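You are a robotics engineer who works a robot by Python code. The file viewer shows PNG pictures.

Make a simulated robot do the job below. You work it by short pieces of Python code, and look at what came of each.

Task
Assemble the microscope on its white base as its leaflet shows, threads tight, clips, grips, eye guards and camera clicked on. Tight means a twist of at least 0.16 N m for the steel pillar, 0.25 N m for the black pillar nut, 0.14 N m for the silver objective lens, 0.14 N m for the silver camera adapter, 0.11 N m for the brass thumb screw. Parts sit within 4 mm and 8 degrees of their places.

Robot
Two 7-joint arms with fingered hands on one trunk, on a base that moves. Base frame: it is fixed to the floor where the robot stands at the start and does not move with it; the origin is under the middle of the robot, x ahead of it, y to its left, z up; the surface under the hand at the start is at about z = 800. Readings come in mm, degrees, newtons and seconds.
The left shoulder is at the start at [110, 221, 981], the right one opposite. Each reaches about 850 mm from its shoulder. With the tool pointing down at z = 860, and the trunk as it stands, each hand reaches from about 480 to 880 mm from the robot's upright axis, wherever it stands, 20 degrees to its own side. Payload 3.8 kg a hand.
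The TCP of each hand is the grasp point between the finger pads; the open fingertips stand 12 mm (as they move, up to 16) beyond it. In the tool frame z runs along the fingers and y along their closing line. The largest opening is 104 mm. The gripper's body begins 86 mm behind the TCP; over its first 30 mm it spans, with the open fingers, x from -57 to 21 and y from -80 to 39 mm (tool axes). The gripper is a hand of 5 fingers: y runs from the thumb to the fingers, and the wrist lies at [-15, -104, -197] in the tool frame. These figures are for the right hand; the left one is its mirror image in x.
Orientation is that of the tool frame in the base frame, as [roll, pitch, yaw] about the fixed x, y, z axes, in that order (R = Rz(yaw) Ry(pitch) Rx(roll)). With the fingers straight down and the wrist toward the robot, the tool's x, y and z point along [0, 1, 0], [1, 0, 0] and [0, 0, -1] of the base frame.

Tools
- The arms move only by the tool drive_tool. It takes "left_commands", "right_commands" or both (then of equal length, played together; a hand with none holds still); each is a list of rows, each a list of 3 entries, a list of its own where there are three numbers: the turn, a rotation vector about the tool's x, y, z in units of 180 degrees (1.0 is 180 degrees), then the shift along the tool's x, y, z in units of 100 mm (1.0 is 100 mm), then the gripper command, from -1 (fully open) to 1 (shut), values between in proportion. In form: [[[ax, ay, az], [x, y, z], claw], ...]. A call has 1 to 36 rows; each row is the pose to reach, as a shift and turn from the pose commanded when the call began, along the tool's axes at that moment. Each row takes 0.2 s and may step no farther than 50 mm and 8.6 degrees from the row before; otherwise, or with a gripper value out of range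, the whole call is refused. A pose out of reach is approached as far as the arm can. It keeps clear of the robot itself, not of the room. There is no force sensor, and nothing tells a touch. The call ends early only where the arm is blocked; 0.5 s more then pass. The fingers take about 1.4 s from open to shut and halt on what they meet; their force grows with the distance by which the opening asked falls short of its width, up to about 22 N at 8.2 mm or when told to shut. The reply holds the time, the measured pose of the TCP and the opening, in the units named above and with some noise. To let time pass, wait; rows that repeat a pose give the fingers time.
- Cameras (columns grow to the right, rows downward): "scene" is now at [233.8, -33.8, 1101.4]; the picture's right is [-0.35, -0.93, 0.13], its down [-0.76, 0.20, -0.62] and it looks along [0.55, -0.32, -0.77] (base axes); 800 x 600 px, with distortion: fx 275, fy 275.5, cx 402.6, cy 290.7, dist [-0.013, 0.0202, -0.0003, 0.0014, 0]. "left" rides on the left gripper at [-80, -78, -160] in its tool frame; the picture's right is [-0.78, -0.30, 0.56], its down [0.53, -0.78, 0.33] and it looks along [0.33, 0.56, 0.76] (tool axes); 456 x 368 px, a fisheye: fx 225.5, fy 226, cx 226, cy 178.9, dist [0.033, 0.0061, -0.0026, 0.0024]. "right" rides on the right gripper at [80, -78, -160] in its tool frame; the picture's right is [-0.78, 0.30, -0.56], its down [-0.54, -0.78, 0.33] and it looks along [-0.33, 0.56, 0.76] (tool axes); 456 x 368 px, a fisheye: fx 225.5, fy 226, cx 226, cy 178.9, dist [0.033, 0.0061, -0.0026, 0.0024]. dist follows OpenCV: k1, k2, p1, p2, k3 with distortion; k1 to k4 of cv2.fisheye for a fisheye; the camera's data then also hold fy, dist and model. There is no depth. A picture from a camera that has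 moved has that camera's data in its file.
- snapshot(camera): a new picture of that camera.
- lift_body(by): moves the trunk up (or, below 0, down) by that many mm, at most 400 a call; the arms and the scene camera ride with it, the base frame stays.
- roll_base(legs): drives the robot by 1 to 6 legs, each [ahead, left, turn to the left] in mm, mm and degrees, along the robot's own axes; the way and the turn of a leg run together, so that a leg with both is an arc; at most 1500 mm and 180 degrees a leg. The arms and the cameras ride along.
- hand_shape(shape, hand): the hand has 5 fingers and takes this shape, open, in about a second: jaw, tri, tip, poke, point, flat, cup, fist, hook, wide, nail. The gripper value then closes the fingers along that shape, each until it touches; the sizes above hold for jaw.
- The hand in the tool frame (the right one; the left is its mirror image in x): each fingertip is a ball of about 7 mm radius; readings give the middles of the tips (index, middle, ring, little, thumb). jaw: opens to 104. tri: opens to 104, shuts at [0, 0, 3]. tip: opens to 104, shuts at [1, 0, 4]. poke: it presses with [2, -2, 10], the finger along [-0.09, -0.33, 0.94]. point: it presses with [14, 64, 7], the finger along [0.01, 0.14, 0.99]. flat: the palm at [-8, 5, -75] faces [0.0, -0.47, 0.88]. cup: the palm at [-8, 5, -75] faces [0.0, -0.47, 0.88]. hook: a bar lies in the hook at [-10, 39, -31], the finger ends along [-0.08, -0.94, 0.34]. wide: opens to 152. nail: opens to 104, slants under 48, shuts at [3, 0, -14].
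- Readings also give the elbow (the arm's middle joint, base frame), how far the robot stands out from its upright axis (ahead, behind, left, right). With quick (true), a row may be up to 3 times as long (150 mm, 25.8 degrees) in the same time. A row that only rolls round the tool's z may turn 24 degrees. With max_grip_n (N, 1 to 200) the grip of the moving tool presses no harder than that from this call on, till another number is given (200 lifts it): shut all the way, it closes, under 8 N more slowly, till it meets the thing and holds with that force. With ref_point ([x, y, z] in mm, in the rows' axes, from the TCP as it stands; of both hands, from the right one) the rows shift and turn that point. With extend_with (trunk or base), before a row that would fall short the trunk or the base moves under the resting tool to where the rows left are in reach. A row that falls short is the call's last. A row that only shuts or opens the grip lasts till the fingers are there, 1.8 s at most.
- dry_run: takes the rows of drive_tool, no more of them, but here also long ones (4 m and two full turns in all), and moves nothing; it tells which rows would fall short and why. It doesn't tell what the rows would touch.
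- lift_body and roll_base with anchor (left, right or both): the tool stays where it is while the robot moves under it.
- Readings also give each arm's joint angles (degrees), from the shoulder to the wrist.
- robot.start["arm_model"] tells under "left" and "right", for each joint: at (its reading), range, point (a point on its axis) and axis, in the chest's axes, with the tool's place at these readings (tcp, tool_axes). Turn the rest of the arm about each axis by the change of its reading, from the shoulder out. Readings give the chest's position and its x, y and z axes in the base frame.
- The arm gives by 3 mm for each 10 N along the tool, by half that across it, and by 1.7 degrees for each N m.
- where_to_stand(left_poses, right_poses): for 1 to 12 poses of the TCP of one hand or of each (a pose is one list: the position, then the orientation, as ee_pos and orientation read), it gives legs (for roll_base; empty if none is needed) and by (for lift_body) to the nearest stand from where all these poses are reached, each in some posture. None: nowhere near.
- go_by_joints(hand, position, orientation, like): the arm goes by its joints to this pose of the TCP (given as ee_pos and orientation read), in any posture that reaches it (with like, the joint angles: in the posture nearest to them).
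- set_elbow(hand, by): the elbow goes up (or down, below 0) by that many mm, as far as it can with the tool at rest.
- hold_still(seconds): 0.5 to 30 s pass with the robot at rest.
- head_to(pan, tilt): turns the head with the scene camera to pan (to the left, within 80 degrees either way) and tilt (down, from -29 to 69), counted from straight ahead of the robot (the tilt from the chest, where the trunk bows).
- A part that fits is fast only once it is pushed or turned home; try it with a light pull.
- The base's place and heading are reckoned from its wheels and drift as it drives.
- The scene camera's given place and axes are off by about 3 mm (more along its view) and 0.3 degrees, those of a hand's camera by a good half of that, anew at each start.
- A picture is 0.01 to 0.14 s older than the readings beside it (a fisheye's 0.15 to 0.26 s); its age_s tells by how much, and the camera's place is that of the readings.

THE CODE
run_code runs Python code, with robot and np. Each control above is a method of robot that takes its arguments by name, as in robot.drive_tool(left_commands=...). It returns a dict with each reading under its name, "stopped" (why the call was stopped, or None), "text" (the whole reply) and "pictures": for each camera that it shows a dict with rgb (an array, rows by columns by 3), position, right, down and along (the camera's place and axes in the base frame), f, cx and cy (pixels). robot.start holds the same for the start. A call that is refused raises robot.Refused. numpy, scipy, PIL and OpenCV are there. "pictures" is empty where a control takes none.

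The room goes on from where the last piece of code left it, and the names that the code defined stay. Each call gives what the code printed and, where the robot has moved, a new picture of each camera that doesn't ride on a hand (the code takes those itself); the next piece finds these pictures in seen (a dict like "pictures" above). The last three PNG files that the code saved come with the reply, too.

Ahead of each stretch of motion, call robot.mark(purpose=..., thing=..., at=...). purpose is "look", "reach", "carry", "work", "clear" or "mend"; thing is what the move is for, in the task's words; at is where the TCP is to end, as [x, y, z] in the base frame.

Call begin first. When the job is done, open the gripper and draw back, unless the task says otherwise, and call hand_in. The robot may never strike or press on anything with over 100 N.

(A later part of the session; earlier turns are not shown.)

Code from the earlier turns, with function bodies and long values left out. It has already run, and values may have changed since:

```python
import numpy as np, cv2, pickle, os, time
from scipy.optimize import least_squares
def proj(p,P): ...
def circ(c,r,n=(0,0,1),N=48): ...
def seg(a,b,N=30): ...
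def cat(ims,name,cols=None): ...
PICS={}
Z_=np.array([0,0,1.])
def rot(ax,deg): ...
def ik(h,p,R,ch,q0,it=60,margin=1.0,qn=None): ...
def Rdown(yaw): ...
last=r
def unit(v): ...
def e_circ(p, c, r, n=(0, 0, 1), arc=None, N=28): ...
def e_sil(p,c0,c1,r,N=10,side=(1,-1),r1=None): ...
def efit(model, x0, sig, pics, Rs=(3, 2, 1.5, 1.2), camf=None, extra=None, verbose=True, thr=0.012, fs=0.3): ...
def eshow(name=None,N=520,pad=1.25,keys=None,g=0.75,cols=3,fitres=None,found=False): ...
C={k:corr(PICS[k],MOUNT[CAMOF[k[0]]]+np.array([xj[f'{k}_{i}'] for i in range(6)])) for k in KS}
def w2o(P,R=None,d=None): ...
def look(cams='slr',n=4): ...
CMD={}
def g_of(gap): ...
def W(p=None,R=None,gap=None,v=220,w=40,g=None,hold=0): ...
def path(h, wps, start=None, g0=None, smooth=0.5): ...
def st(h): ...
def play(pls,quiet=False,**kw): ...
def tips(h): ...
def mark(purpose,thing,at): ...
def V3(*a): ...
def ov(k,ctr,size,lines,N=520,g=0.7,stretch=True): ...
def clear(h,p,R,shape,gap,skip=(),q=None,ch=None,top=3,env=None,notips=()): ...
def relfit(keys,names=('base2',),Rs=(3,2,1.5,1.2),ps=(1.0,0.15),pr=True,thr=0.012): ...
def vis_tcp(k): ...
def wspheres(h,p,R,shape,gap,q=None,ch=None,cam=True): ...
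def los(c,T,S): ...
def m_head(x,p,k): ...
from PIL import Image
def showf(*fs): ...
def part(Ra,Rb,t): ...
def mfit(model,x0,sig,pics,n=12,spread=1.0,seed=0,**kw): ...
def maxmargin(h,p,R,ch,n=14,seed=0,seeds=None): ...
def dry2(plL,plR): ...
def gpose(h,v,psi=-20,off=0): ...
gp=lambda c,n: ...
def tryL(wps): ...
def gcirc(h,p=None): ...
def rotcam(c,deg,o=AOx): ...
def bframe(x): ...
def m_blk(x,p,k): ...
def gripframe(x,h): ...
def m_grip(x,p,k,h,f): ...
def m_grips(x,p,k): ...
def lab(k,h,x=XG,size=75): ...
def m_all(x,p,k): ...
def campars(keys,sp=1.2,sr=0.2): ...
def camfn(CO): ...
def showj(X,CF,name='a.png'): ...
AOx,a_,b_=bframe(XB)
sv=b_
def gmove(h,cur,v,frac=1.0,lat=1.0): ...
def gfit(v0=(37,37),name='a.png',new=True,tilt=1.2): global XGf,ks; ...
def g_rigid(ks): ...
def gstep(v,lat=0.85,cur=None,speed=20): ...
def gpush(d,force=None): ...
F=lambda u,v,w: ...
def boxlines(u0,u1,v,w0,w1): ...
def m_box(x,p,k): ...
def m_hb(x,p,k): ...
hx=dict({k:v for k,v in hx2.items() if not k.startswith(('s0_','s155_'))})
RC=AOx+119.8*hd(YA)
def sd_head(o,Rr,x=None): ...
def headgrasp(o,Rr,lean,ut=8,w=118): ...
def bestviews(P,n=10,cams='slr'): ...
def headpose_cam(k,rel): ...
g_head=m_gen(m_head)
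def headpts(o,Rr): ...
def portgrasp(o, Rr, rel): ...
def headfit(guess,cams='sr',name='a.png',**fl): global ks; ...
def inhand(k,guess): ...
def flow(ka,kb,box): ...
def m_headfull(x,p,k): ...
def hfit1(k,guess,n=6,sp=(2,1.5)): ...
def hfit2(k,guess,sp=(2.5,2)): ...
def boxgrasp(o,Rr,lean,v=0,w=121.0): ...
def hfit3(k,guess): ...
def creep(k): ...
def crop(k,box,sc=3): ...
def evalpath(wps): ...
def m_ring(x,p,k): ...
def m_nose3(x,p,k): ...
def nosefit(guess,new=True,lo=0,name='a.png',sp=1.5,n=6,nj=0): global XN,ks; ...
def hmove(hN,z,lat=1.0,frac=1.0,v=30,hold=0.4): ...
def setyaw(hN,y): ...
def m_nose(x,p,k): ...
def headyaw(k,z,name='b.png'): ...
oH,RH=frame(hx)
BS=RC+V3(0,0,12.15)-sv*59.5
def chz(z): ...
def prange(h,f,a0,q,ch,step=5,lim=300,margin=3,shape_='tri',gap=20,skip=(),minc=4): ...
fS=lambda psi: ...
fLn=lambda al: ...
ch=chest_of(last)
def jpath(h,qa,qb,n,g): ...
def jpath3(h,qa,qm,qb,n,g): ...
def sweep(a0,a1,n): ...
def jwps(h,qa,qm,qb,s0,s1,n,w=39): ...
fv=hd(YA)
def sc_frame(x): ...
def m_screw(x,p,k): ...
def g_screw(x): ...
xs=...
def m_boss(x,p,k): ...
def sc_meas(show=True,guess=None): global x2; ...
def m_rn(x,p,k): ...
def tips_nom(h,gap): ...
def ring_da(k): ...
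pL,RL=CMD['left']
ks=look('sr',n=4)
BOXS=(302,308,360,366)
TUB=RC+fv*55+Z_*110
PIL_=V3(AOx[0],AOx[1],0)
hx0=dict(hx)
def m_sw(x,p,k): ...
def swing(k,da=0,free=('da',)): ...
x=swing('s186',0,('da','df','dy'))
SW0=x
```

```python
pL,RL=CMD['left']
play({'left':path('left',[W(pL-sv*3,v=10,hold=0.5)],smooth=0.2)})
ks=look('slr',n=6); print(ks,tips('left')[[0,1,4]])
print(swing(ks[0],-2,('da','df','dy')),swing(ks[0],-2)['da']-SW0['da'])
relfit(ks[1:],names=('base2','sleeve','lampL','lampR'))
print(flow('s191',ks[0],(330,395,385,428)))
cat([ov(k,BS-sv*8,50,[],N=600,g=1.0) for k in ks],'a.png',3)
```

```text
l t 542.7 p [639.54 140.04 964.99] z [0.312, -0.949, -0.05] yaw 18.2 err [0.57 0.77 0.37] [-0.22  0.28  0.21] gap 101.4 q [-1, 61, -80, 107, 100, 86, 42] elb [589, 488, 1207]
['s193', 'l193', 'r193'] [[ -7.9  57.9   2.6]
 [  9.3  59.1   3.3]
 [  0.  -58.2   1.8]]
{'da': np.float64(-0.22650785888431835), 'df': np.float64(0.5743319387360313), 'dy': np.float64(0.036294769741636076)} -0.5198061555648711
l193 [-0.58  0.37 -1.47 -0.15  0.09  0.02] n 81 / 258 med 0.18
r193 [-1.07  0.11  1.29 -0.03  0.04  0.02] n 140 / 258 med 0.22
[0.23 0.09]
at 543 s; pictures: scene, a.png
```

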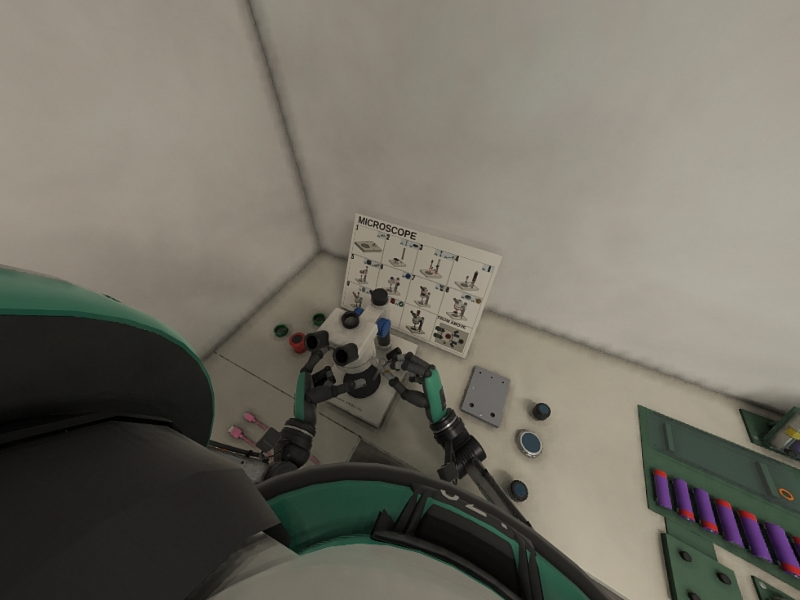

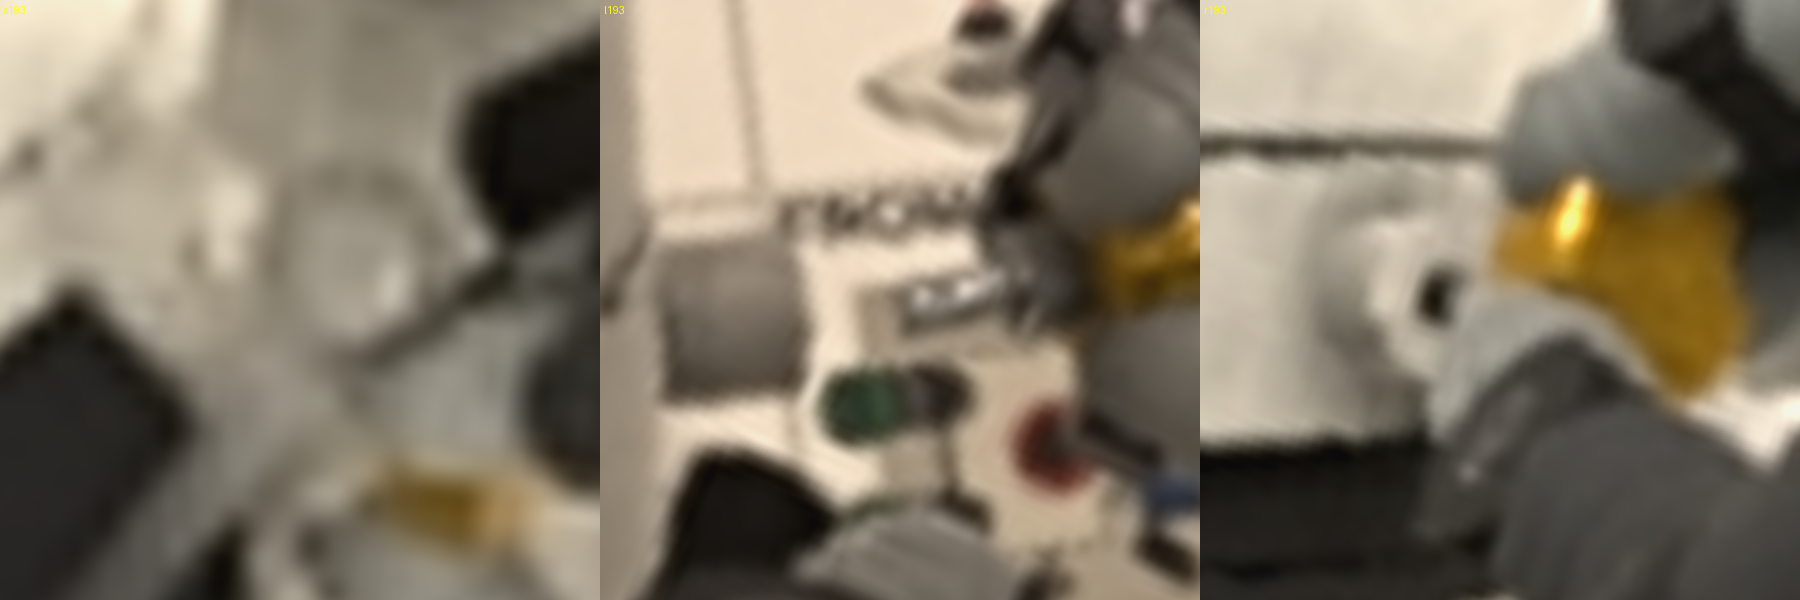

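```python
st('right'); print(tips('right')[[0,1,4]]); print(last['text'][:1500])
a=C['s191']['rgb'].astype(float); b=C['s193']['rgb'].astype(float)
d=np.clip(128+3*(b-a),0,255).astype(np.uint8)[270:460,260:470]
i1=Image.fromarray(d).resize((210*4,190*4),Image.BICUBIC)
a=C['r192']['rgb'].astype(float); b=C['r193']['rgb'].astype(float)
d=np.clip(128+3*(b-a),0,255).astype(np.uint8)
i2=Image.fromarray(d).resize((912,736),Image.BICUBIC)
cat([i1,i2],'a.png')
cat([ov(k,BS-sv*25,50,[],N=600,g=1.0) for k in ('r191','r192','r193')],'b.png',3)
```

```text
r t 542.7 p [591.06  60.68 965.09] z [0.721, 0.693, -0.009] yaw -45.6 err [-1.88  2.08  1.15] [ 0.15 -0.02 -0.  ] gap 9.9 q [5, 6, -53, 59, -2, 58, 62] elb [142, -48, 1085]
[[ 7.2  7.1  2.7]
 [-7.9  9.3  3. ]
 [ 0.2 -9.6  0.4]]
t: 542.7
left_ee_pos: [640.8, 140.0, 966.6]
left_orientation: [-173.3, 87.1, 114.6]
left_finger_gap: 101.4
left_shape: tri
left_fingertips: [[-7.9, 57.9, 2.6], [9.3, 59.1, 3.3], [25.2, -7.5, -56.0], [35.9, -7.8, -62.5], [0.0, -58.2, 1.8]]
left_joint angles: [-0.9, 61.1, -80.3, 107.1, 99.8, 85.7, 41.7]
left_elbow: [588.8, 487.6, 1206.8]
right_ee_pos: [591.9, 60.9, 966.7]
right_orientation: [90.7, -45.1, 133.1]
right_finger_gap: 9.9
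right_shape: tri
right_fingertips: [[7.2, 7.1, 2.7], [-7.9, 9.3, 3.0], [-25.2, -4.1, -65.9], [-37.3, -6.7, -70.8], [0.2, -9.6, 0.4]]
right_joint angles: [5.3, 6.3, -53.4, 59.2, -2.1, 58.0, 62.0]
right_elbow: [142.1, -47.6, 1085.0]
left joints allow a turn about the tool's z of: [230.0, -100.0]
trunk travel left (down, up): [-444.0, 12.0]
robot x, y, heading: [264.5, 156.7, -43.5]
stands out: [362.0, 389.0, 534.0, 356.0]
chest position: [240.8, 178.0, 1374.2]
chest axes: [[0.7262, -0.6875, -0.0007], [0.6875, 0.7262, -0.0005], [0.0008, -0.0001, 1.0]]
head pan, tilt: [22.0, 48.0]
at 543 s; pictures: a.png, b.png
```

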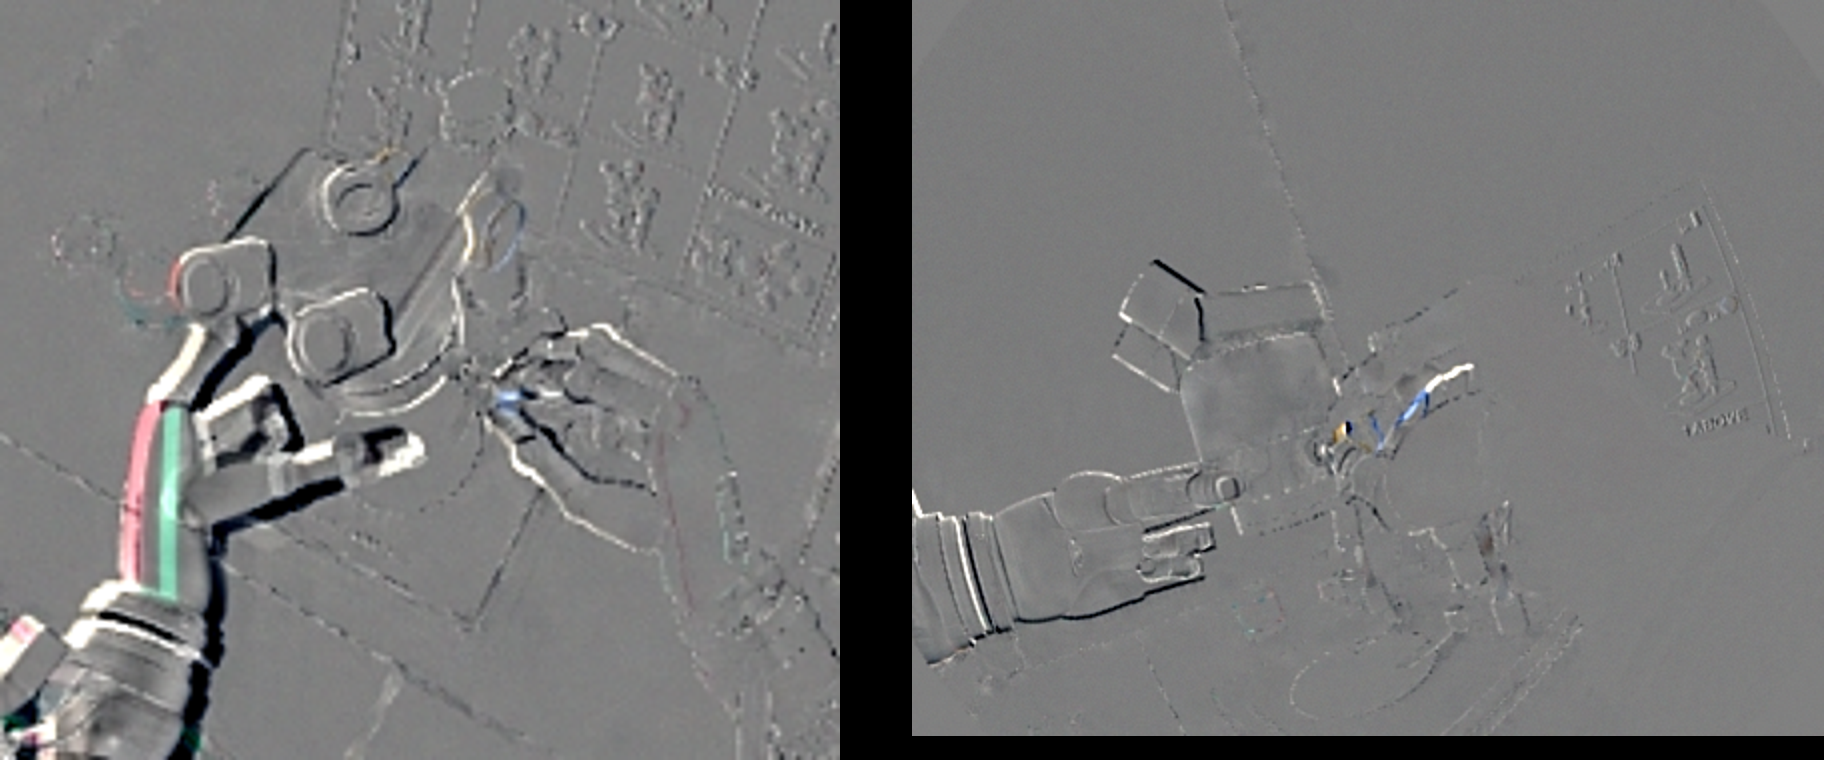

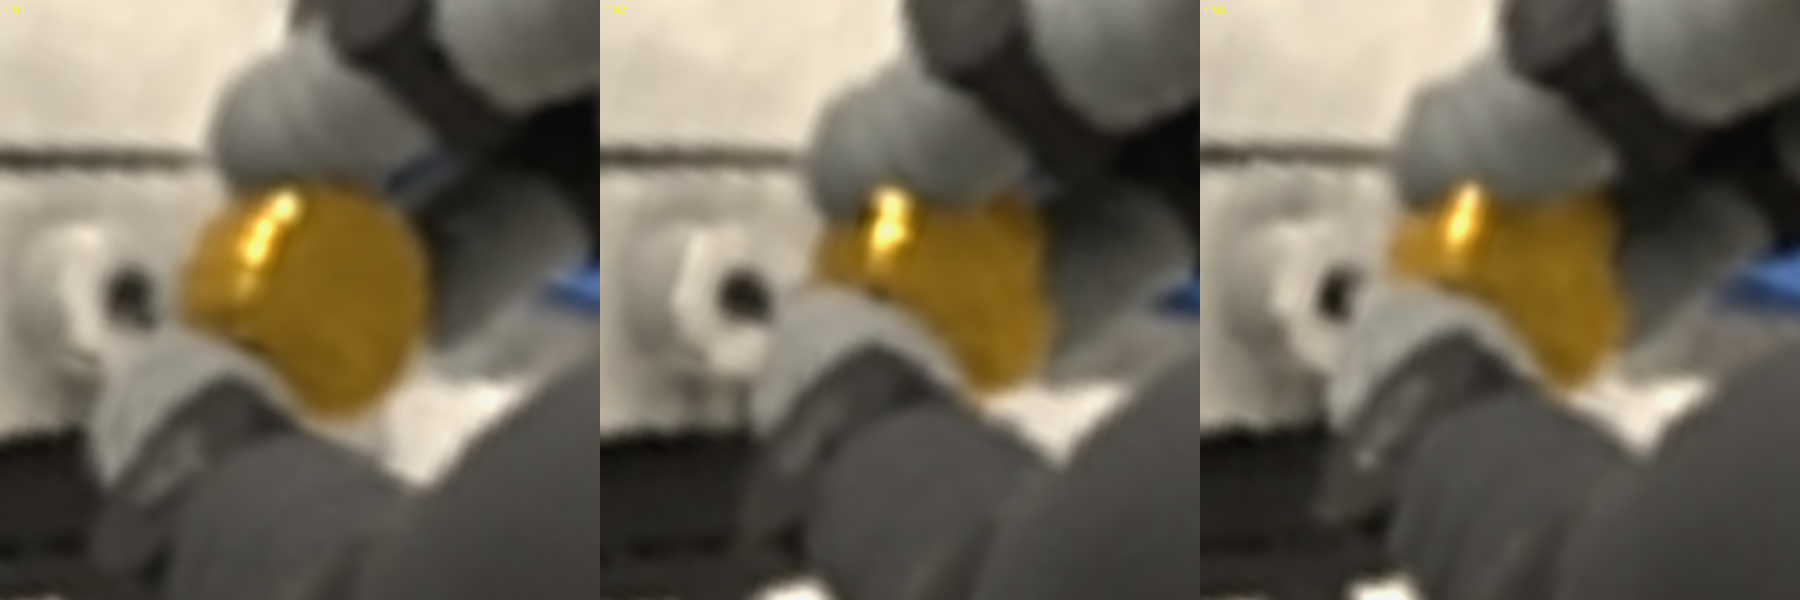

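```python
pL,RL=CMD['left']; pR,RR=CMD['right']
plL=path('left',[W(pL-sv*2,v=8,hold=0.5)],smooth=0.2)
play({'left':plL,'right':[(pR,RR,1.0)]},max_grip_n=12)
ks=look('slr',n=6); print(ks,tips('left')[[0,1,4]],tips('right')[[0,1,4]])
relfit(ks[1:],names=('base2','sleeve','lampL','lampR'))
print(swing(ks[0],-2,('da','df','dy')),swing(ks[0],-2)['da']-SW0['da'])
print('base',flow('s191',ks[0],(358,408,392,432)),'holder',flow('s191',ks[0],(465,360,515,430)),'leaflet',flow('s191',ks[0],(400,250,480,330)),'nut',flow('s191',ks[0],(367,285,392,308)),'lampL',flow('s191',ks[0],(285,330,303,355)))
cat([ov(k,BS-sv*8,50,[],N=600,g=1.0) for k in ks],'a.png',3)
```

```text
l t 544.2 p [636.96 137.03 964.59] z [0.312, -0.949, -0.05] yaw 18.2 err [-0.53 -0.9  -0.03] [-0.22  0.28  0.21] gap 96.6 q [-1, 61, -80, 107, 100, 86, 41] elb [587, 483, 1204]
r t 544.2 p [590.86  60.28 965.09] z [0.724, 0.69, -0.009] yaw -45.9 err [-2.07  1.68  1.15] [ 0.15 -0.02 -0.3 ] gap 7.9 q [5, 6, -53, 59, -2, 58, 62] elb [142, -48, 1085]
['s194', 'l194', 'r194'] [[ -8.8  56.6   3.5]
 [  8.8  56.7   4. ]
 [  0.  -58.2   1.8]] [[ 6.3  2.3  1.6]
 [-8.2 11.9  4.1]
 [ 2.2 -7.9  1.5]]
l194 [-0.81  0.2  -2.99 -0.07 -0.17 -0.12] n 75 / 258 med 0.34
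r194 [-1.31  0.35  1.18  0.02  0.06  0.03] n 140 / 258 med 0.22
{'da': np.float64(-4.714351171543175), 'df': np.float64(1.5074516737067247), 'dy': np.float64(0.4176813277249743)} -5.438007891962073
base [-0.12 -0.08] holder [-0.03 -0.05] leaflet [-0.03 -0.  ] nut [-0.02  0.08] lampL [-0.01 -0.  ]
at 544 s; pictures: scene, a.png
```

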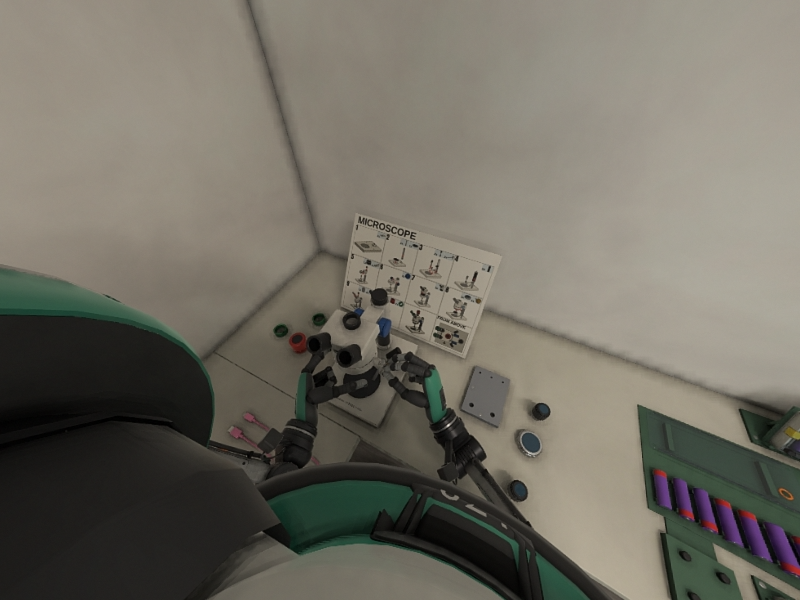

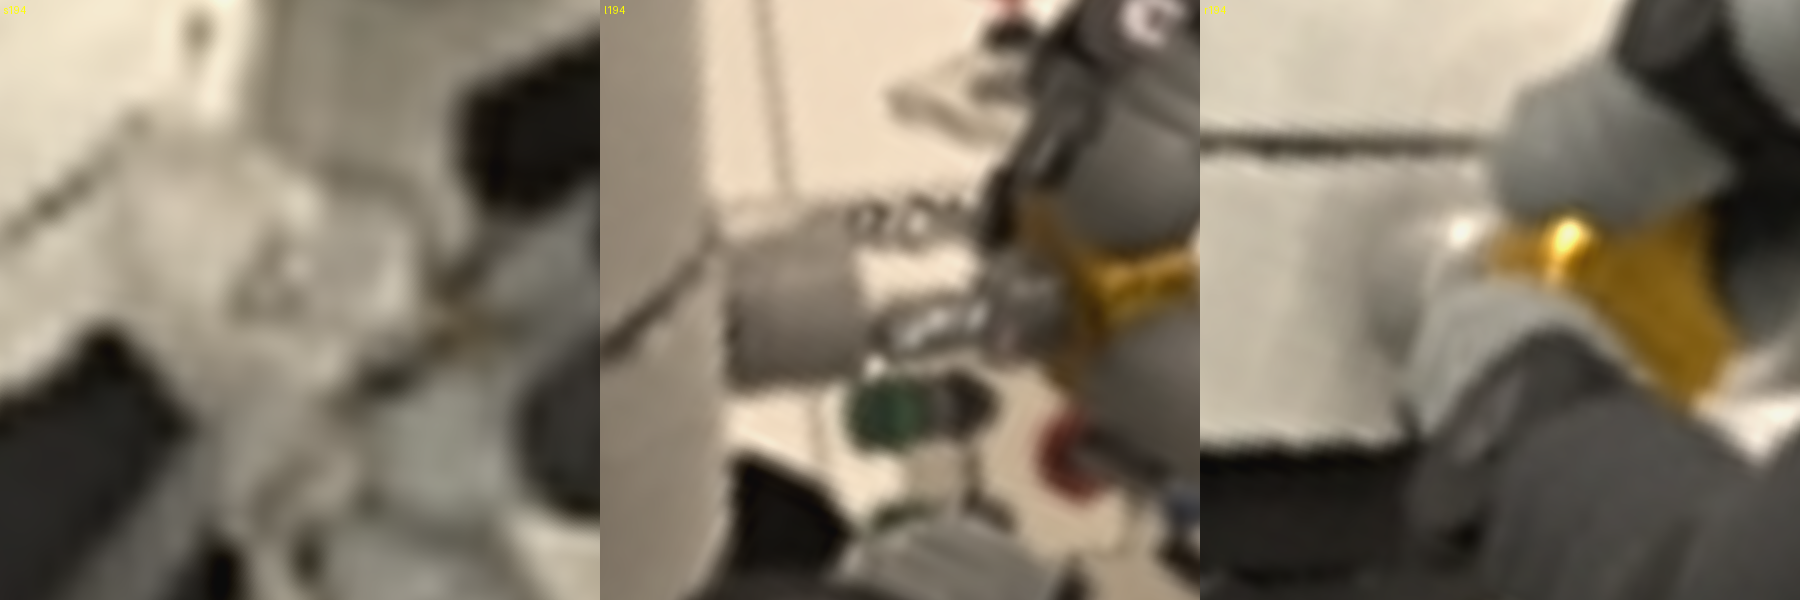

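```python
pR,RR=CMD['right']
mark('mend','brass thumb screw',pR-sv*4)
play({'right':[(pR-sv*2,RR,1.0),(pR-sv*4,RR,g_of(5)),(pR-sv*4,RR,g_of(5)),(pR-sv*4,RR,g_of(5)),(pR-sv*4,RR,g_of(5))]})
ks=look('slr',n=6); print(ks,tips('left')[[0,1,4]],tips('right')[[0,1,4]],last['left_finger_gap'])
relfit(ks[1:],names=('base2','sleeve','lampL','lampR'))
print(swing(ks[0],-5,('da','df','dy')),swing(ks[0],-5)['da']-SW0['da'])
cat([ov(k,BS-sv*18,55,[],N=600,g=1.0) for k in ks],'a.png',3)
```

```text
r t 545.3 p [588.88  56.67 964.69] z [0.724, 0.69, -0.009] yaw -45.9 err [-1.1   0.76  0.75] [ 0.15 -0.02 -0.3 ] gap 7.4 q [5, 7, -53, 60, -2, 58, 62] elb [144, -54, 1083]
['s195', 'l195', 'r195'] [[ -8.8  56.6   3.5]
 [  8.8  56.7   4. ]
 [  0.  -58.2   1.8]] [[  7.8   5.2   3.5]
 [ -9.2  10.7   3.8]
 [  1.2 -10.6   2.3]] 96.1
l195 [-0.28  1.01 -1.74 -0.22  0.06 -0.08] n 87 / 258 med 0.28
r195 [-0.46  0.81  0.02 -0.14 -0.01  0.07] n 134 / 258 med 0.22
{'da': np.float64(-4.947717560611175), 'df': np.float64(1.5904057459393643), 'dy': np.float64(0.27748471949115505)} -5.538612108447518
at 545 s; pictures: scene, a.png
```

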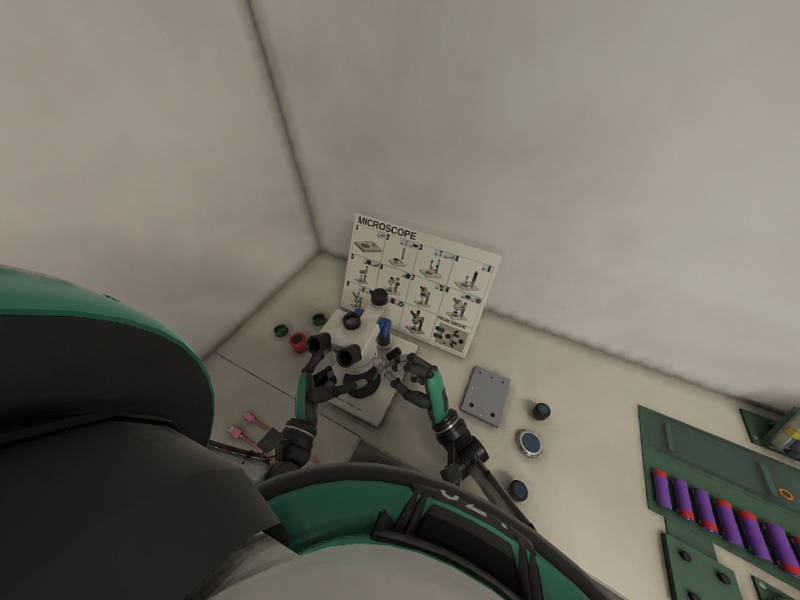

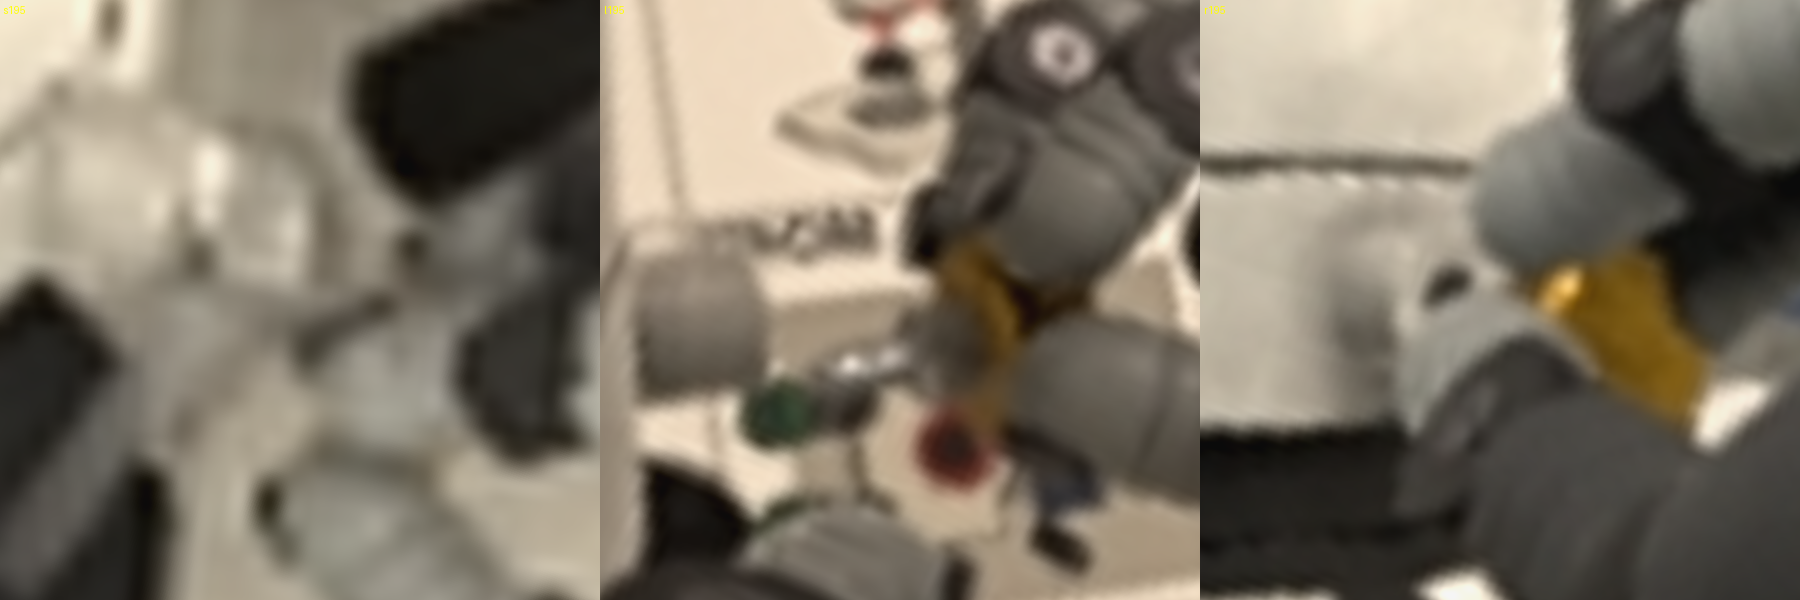

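```python
def balls(k,kr,rd=None):
    pv,Rv=vis_tcp(kr); T=np.array((rd or C[kr].get('read') or PICS[kr]['read'])['right_fingertips'])[[0,1,4]]@Rv.T+pv
    return [circ(t,7,t-C[k]['position'],30) for t in T]
ims=[]
for i in (191,193,195):
    kr='r%d'%i
    for k in ('l%d'%i,kr):
        ims.append(ov(k,BS-sv*(22+4*(i==195)),55,balls(k,kr,PICS[kr]['read']),N=520,g=0.8))
cat([ims[0],ims[2],ims[4],ims[1],ims[3],ims[5]],'a.png',3)
```

```text
at 545 s; pictures: a.png
```

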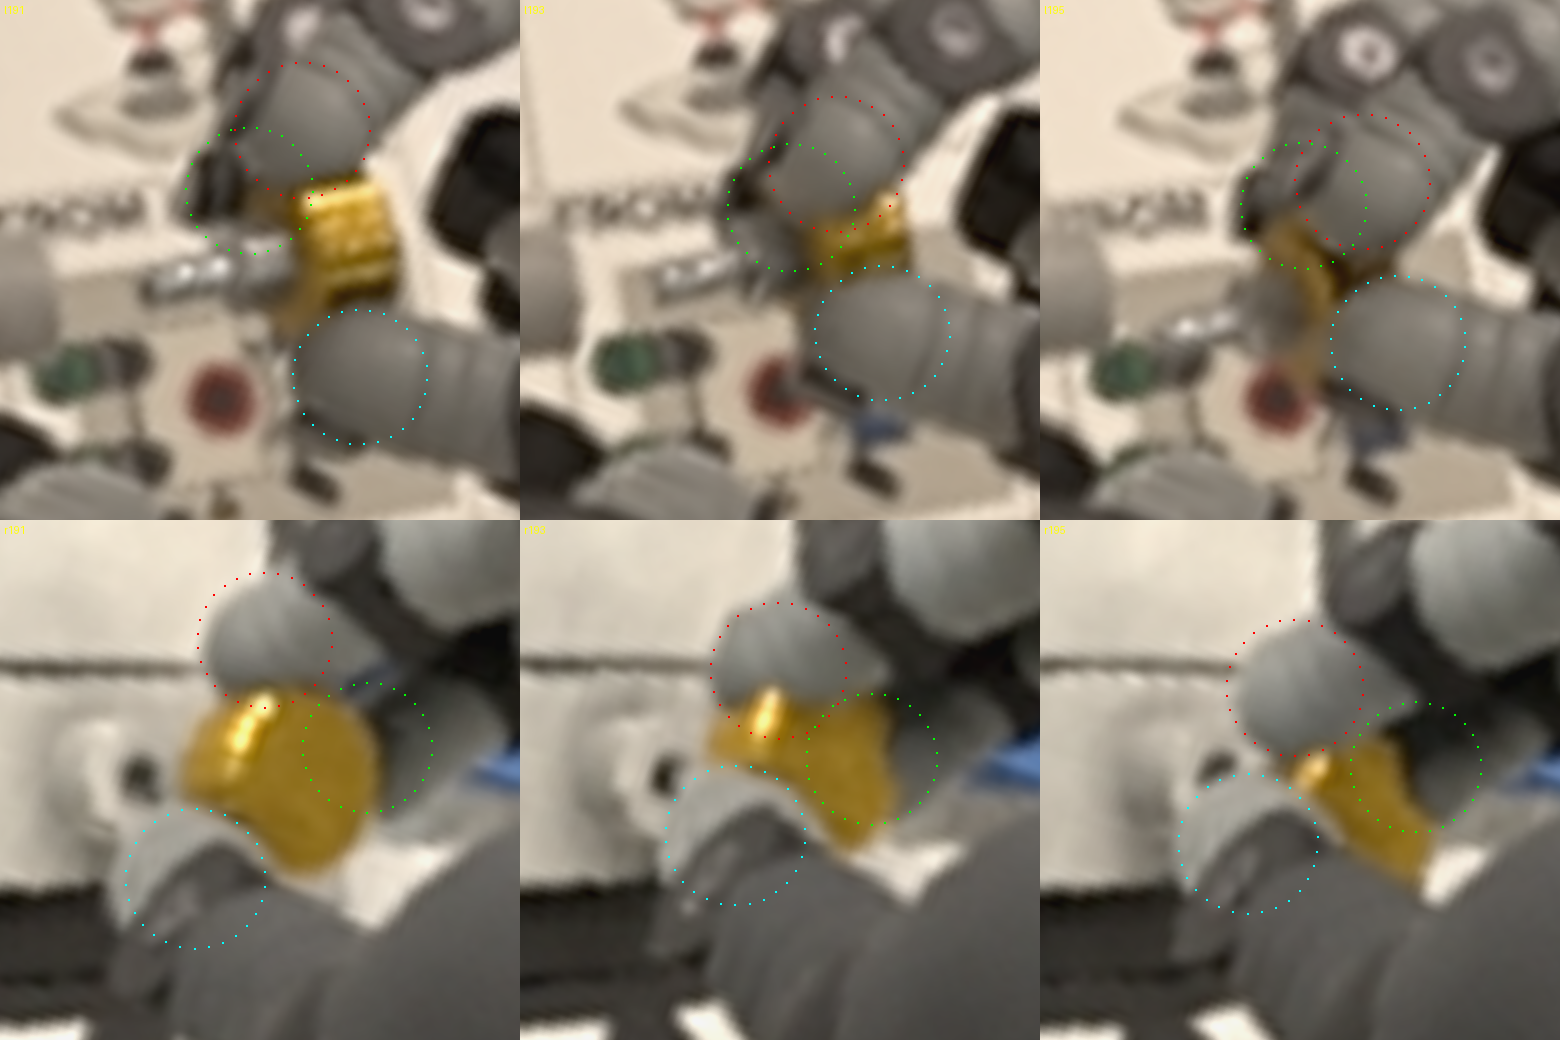

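```python
ks=look('slr',n=16); print(ks,last['t'])
relfit(ks[1:],names=('base2','sleeve','lampL','lampR'))
swing(ks[0],-5)
xg=dict(xs,a=-10,f=4,z=-6,tf=10,tz=-18)
c1=BS-sv*22-Z_*2
cat([ov(k,c1,48,[],N=620,g=0.8) for k in ks]+[ov(k,c1,48,g_screw(xg),N=620,g=0.8) for k in ks],'a.png',3)
```

```text
['s196', 'l196', 'r196'] 545.3
l196 [-0.14  0.95 -1.74 -0.22  0.05 -0.06] n 85 / 258 med 0.29
r196 [-0.48  0.75  0.09 -0.16  0.    0.08] n 134 / 258 med 0.19
at 545 s; pictures: a.png
```

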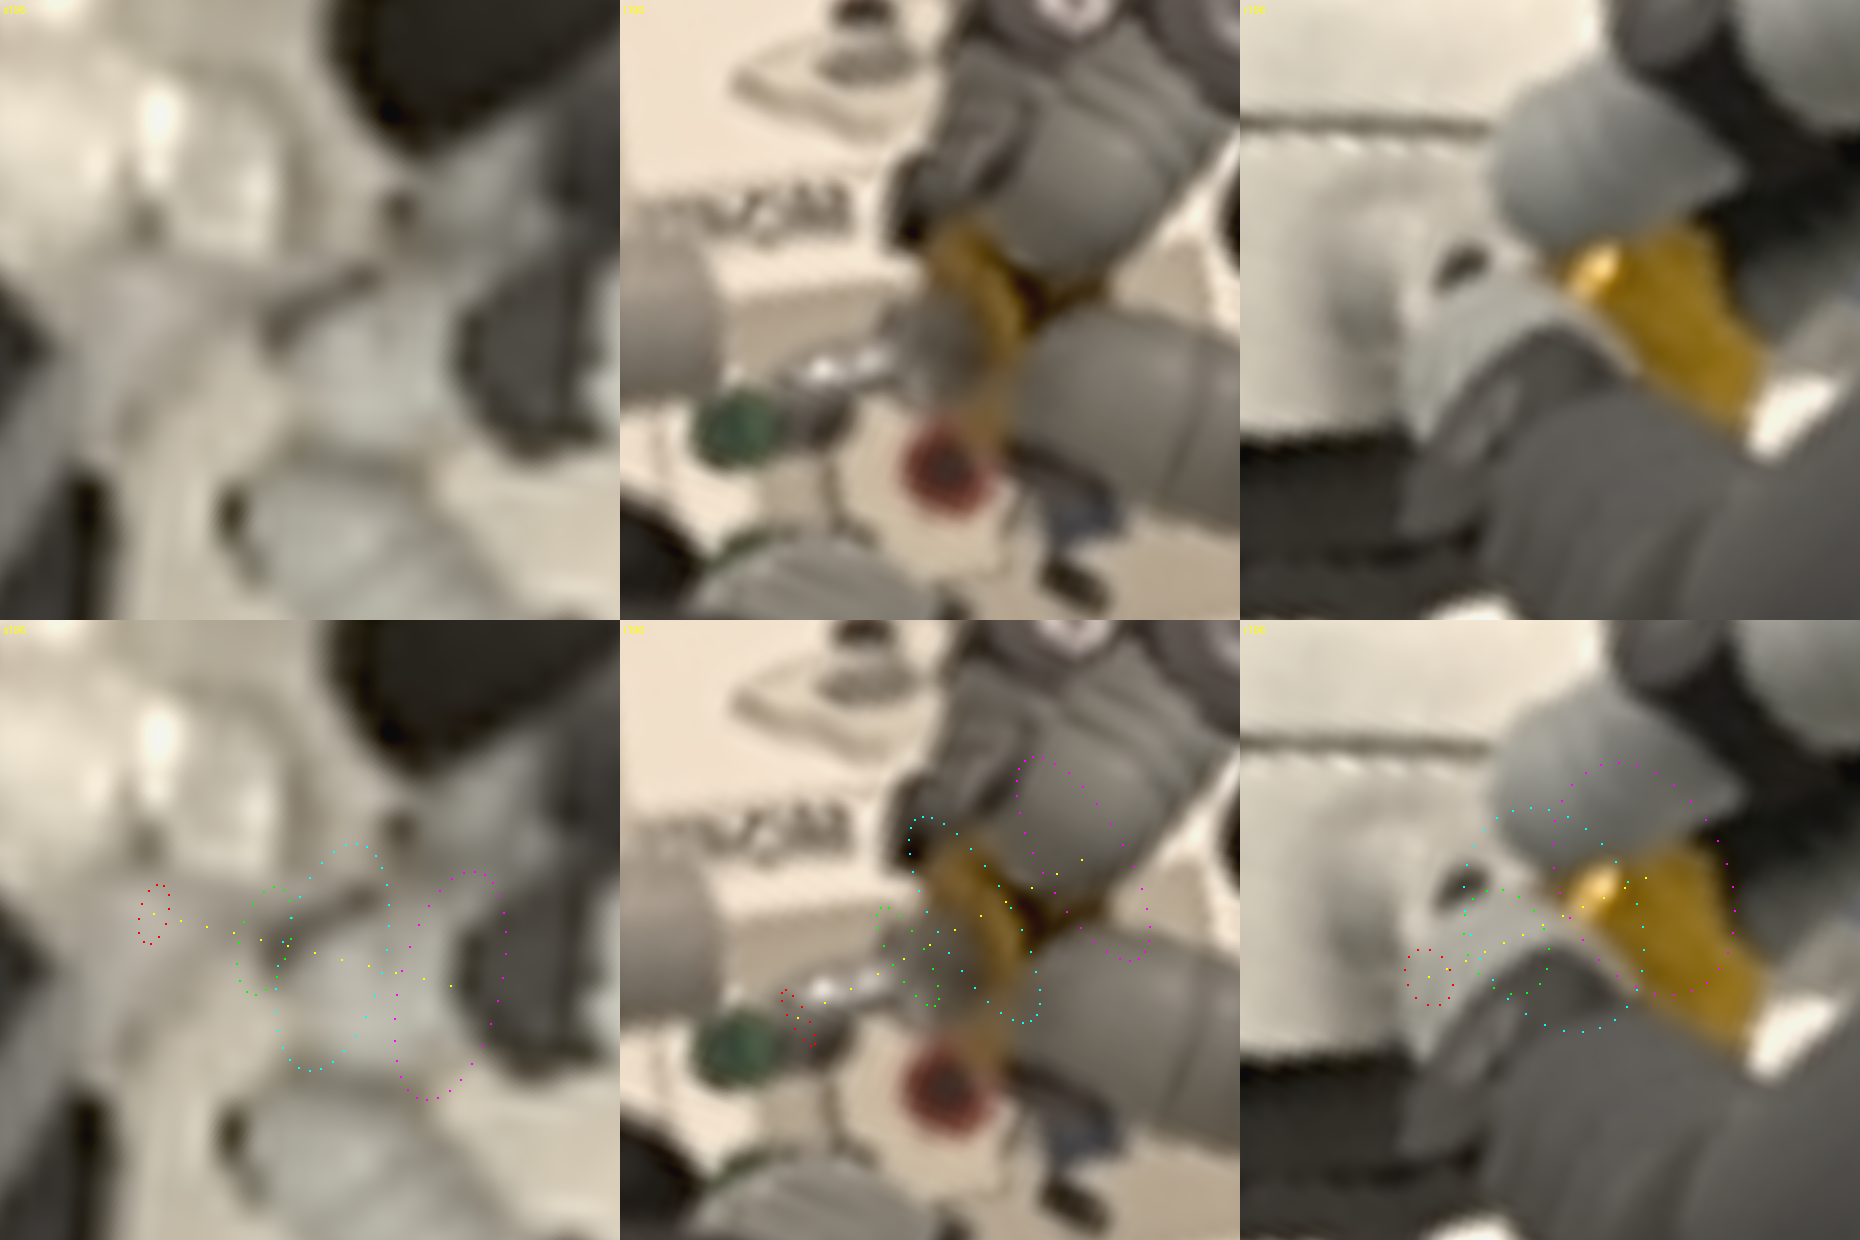

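```python
ov('l196',c1,48,[],N=620); ov('r196',c1,48,[],N=620); qL_=ov.q['l196']; qR_=ov.q['r196']
def dcurve(q,P,pts):
    uv=proj(q,P); return [np.linalg.norm(uv-np.array(p),axis=1).min() for p in pts]
def f_(v):
    x=dict(xs,a=v[0],f=v[1],z=v[2],tf=v[3],tz=v[4]); t,n=sc_frame(x)
    u=t-n*x['Ls']; hb=t-n*(x['Ls']+x['Lc']); ht=hb-n*x['Lh']
    r=[]
    r+=dcurve(qL_,circ(hb,9,n,400),[(312,245),(335,222),(365,450),(378,255),(398,290),(406,330),(402,370)])
    r+=[1.5*d for d in dcurve(qL_,seg(t,u,200),[(200,372),(260,358)])]
    r+=list(0.6*(proj(qL_,t[None])[0]-(168,380)))
    r+=dcurve(qR_,circ(ht,9,n,400),[(525,370),(515,415),(500,435)])
    r+=[0.6*d for d in dcurve(qR_,circ(ht,9,n,400),[(365,275)])]
    r+=[0.6*d for d in dcurve(qR_,circ(hb,9,n,400),[(305,272)])]
    return np.array(r)/8
sols=[]
for i in range(12):
    v0=np.array([-10,4,-5,10,-10])+np.random.default_rng(i).normal(size=5)*[1,3,2,8,8]
    s=least_squares(f_,v0,diff_step=None,x_scale=[1,1,1,3,3]); sols.append((round(s.cost,2),s.x.round(1).tolist()))
print(sorted(sols)[:6])
v=sorted(sols)[0][1]; xg=dict(xs,a=v[0],f=v[1],z=v[2],tf=v[3],tz=v[4])
cat([ov(k,c1,48,g_screw(xg),N=620,g=0.8) for k in ks],'a.png',3)
pv,Rv=vis_tcp('r196'); t,n=sc_frame(xg); hc=t-n*21.2
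print('head centre in tool',Rv.T@(hc-pv),'axis',Rv.T@n)
for T in np.array(PICS['r196']['read']['right_fingertips'])[[0,1,4]]:
    d=Rv@T+pv-hc; print('axial',round(d@n,1),'radial',round(np.linalg.norm(d-n*(d@n)),1))
```

```text
[(np.float64(1.82), [-10.1, 1.2, -5.4, 7.5, -0.4]), (np.float64(1.82), [-10.1, 1.2, -5.4, 7.5, -0.4]), (np.float64(1.82), [-10.1, 1.2, -5.4, 7.6, -0.4]), (np.float64(1.82), [-10.1, 1.2, -5.4, 7.6, -0.4]), (np.float64(1.82), [-10.1, 1.2, -5.4, 7.6, -0.4]), (np.float64(1.82), [-10.1, 1.2, -5.4, 7.6, -0.4])]
head centre in tool [-6.67 -1.21  3.77] axis [ 0.08 -0.07  0.99]
axial 0.4 radial 15.8
axial -1.0 radial 12.1
axial -0.2 radial 12.3
at 545 s; pictures: a.png
```

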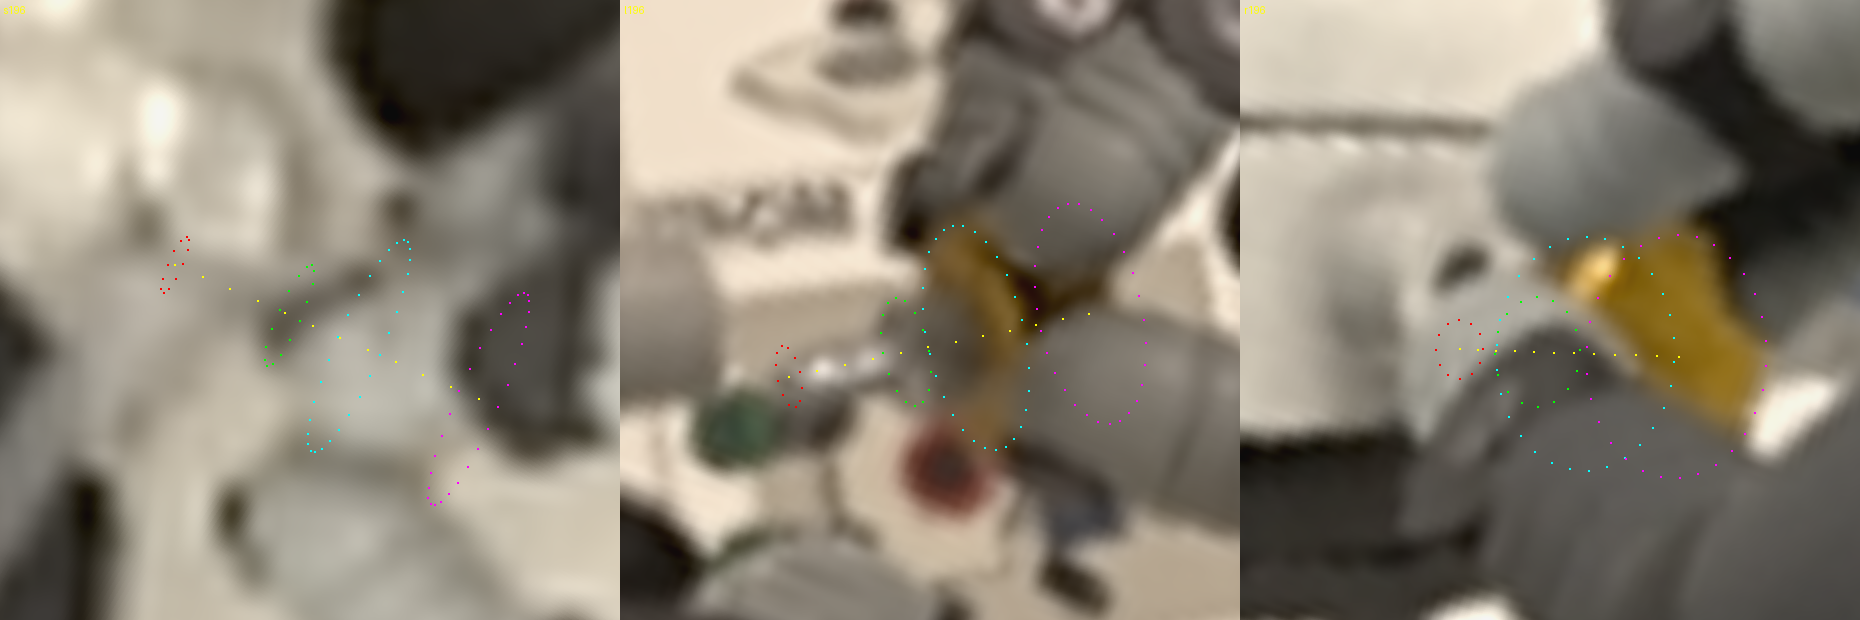

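```python
relG=(Rv.T@(hc-pv),Rv.T@n); print(relG)
ims=[]
HH=V3(567.3,-182.9,811.4)
cat([ov(k,HH,50,[circ(HH,2.8,Z_,16)],N=400) for k in ('l185','l186','s196','r185') ],'a.png',4)
camL=C['l196']['position']; print(camL)
pR,RR=CMD['right']
for yw in (-40,-60,-80,-100):
    Rg=Rdown(yw)
    for fr in (0.5,0.7,1.0):
        R1=part(RR,Rg,fr); p1=V3(550,25,935)
        tip=p1+R1@(relG[0]+relG[1]*17)
        q,e=ik('right',*w2o(p1,R1),ch,np.array(last['right_joint angles']),80,margin=3)
        S=wspheres('right',p1,R1,'tri',6,q=q)
        d0=RR.T@unit(camL-pR); d1=R1.T@unit(camL-p1)
        print(yw,fr,'view change',round(np.degrees(np.arccos(d0@d1))),d1.round(2),'los',round(los(camL,tip,S),1),round(los(camL,tip,wspheres('left',*CMD['left'],'tri',100,cam=False)),1),proj(C['l196'],tip[None]).round(),clear('right',p1,R1,'tri',6,q=q,top=1),q.round(),round(e,1))
```

```text
(array([-6.67, -1.21,  3.77]), array([ 0.08, -0.07,  0.99]))
[ 514.43  262.44 1053.27]
-40 0.5 view change 25 [ 0.93 -0.37 -0.05] los 11.1 32.9 [[267. 332.]] [(67.1, 'tboss', 'tipI')] [-16.  18. -43. 107.  -8. -12.  48.] 0.0
-40 0.7 view change 37 [ 0.84 -0.48 -0.25] los 8.3 36.5 [[268. 337.]] [(66.5, 'tboss', 'index')] [-19.   7. -43. 112. -20. -39.  44.] 0.0
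-40 1.0 view change 55 [ 0.59 -0.67 -0.44] los 4.0 42.4 [[271. 345.]] [(29.9, 'head', 'cam')] [-14. -11. -48. 104. -41. -73.  41.] 0.0
-60 0.5 view change 30 [ 0.85 -0.52 -0.11] los 9.9 32.7 [[267. 331.]] [(68.5, 'tboss', 'tipI')] [-28.   4. -34. 107.  -9. -12.  40.] 0.0
-60 0.7 view change 45 [ 0.69 -0.66 -0.3 ] los 6.7 36.5 [[268. 337.]] [(69.6, 'tboss', 'tipI')] [-37. -16. -33. 111. -34. -32.  36.] 0.0
-60 1.0 view change 67 [ 0.33 -0.83 -0.44] los 3.9 42.5 [[271. 345.]] [(4.5, 'head', 'cam')] [-17. -20. -46.  97. -57. -78.  58.] 0.0
-80 0.5 view change 37 [ 0.75 -0.65 -0.16] los 8.7 32.4 [[267. 331.]] [(70.3, 'tboss', 'tipI')] [-37. -10. -28. 107. -10. -10.  32.] 0.0
-80 0.7 view change 55 [ 0.5  -0.79 -0.35] los 5.4 36.2 [[267. 337.]] [(68.5, 'head', 'cam')] [-39. -20. -36. 108. -58. -36.  65.] 0.0
-80 1.0 view change 81 [ 0.02 -0.9  -0.44] los 5.3 42.2 [[270. 345.]] [(3.1, 'head', 'cam')] [ -6. -20. -51.  88. -55. -95.  81.] 0.0
-100 0.5 view change 45 [ 0.62 -0.75 -0.22] los 7.6 32.0 [[268. 330.]] [(72.5, 'tboss', 'tipI')] [-44. -20. -26. 105. -37.  -6.  56.] 0.0
-100 0.7 view change 67 [ 0.3  -0.87 -0.4 ] los 4.7 35.8 [[267. 336.]] [(52.7, 'head', 'cam')] [-36. -20. -40. 104. -71. -48.  89.] 0.1
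-100 1.0 view change 97 [-0.28 -0.85 -0.44] los 7.5 41.4 [[269. 344.]] [(9.1, 'head', 'cam')] [   7.  -20.  -57.   78.  -41. -112.  105.] 0.0
at 545 s; pictures: a.png
```

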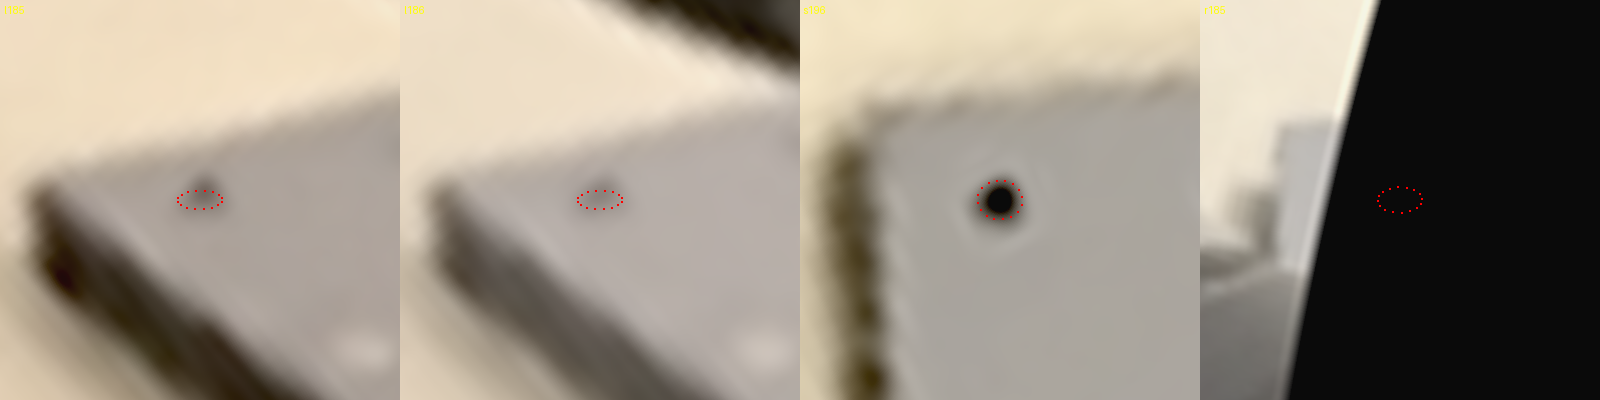

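```python
def m_rn2(x,p,k):
    c=RC+sv*x['da']+fv*x['df']+Z_*x['dz']
    return [e_sil(p,c+Z_*3,c+Z_*45,x['Ro']-0.5,N=14), e_circ(p,c+Z_*24.3,x['Ro']-0.6,arc=(-70,70),N=30)]
for k in ('l191','l193','l194','l196'):
    x=mfit(m_rn2,dict(da={'l191':1.5,'l193':-0.5}.get(k,-5),df=0,dz=0,Ro=47.1),dict(da=2,dz=1),{k:C[k]},n=4)
    pv_,Rv_=vis_tcp(k); T=np.array(PICS[k]['read']['left_fingertips'])[[0,1]]@Rv_.T+pv_
    c=RC+sv*x['da']; print(k,'ball gap',(np.linalg.norm((T-c)[:,:2],axis=1)-47.1-7).round(2),T[:,2].round(1))
i1=eshow(None,N=600)[0]
i2=ov('l196',RC+sv*47+Z_*12,50,[],N=600)
i3=ov('r181',V3(513,-168,811),150,[],N=600)
bv=bestviews(V3(513,-168,811),n=6)
cat([i1,i2,i3]+[ov(k,V3(513,-168,811),170,[],N=600) for k in ('r3','s1',bv[0])],'a.png',3)
```

```text
da=2.33±0.08 dz=0.75±0.11
   {'l191': (37, 43, 0.19)}
score (27, 43)
l191 ball gap [3.57 3.32] [972.  954.8]
da=1.49±0.09 dz=0.60±0.12
   {'l193': (37, 43, 0.25)}
score (27, 43)
l193 ball gap [-3.07 -2.02] [971.3 954.1]
da=-4.55±0.09 dz=-0.22±0.12
   {'l194': (41, 43, 0.36)}
score (23, 43)
l194 ball gap [-1.85 -1.64] [971.3 953.7]
da=-4.87±0.09 dz=-0.20±0.12
   {'l196': (40, 43, 0.35)}
score (25, 43)
l196 ball gap [-1.84 -1.65] [971.7 954.1]
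[(0.68, 'r59'), (0.78, 'l143'), (0.8, 'r28'), (0.85, 'r184'), (0.89, 'r27'), (0.91, 'r57')]
at 545 s; pictures: a.png
```

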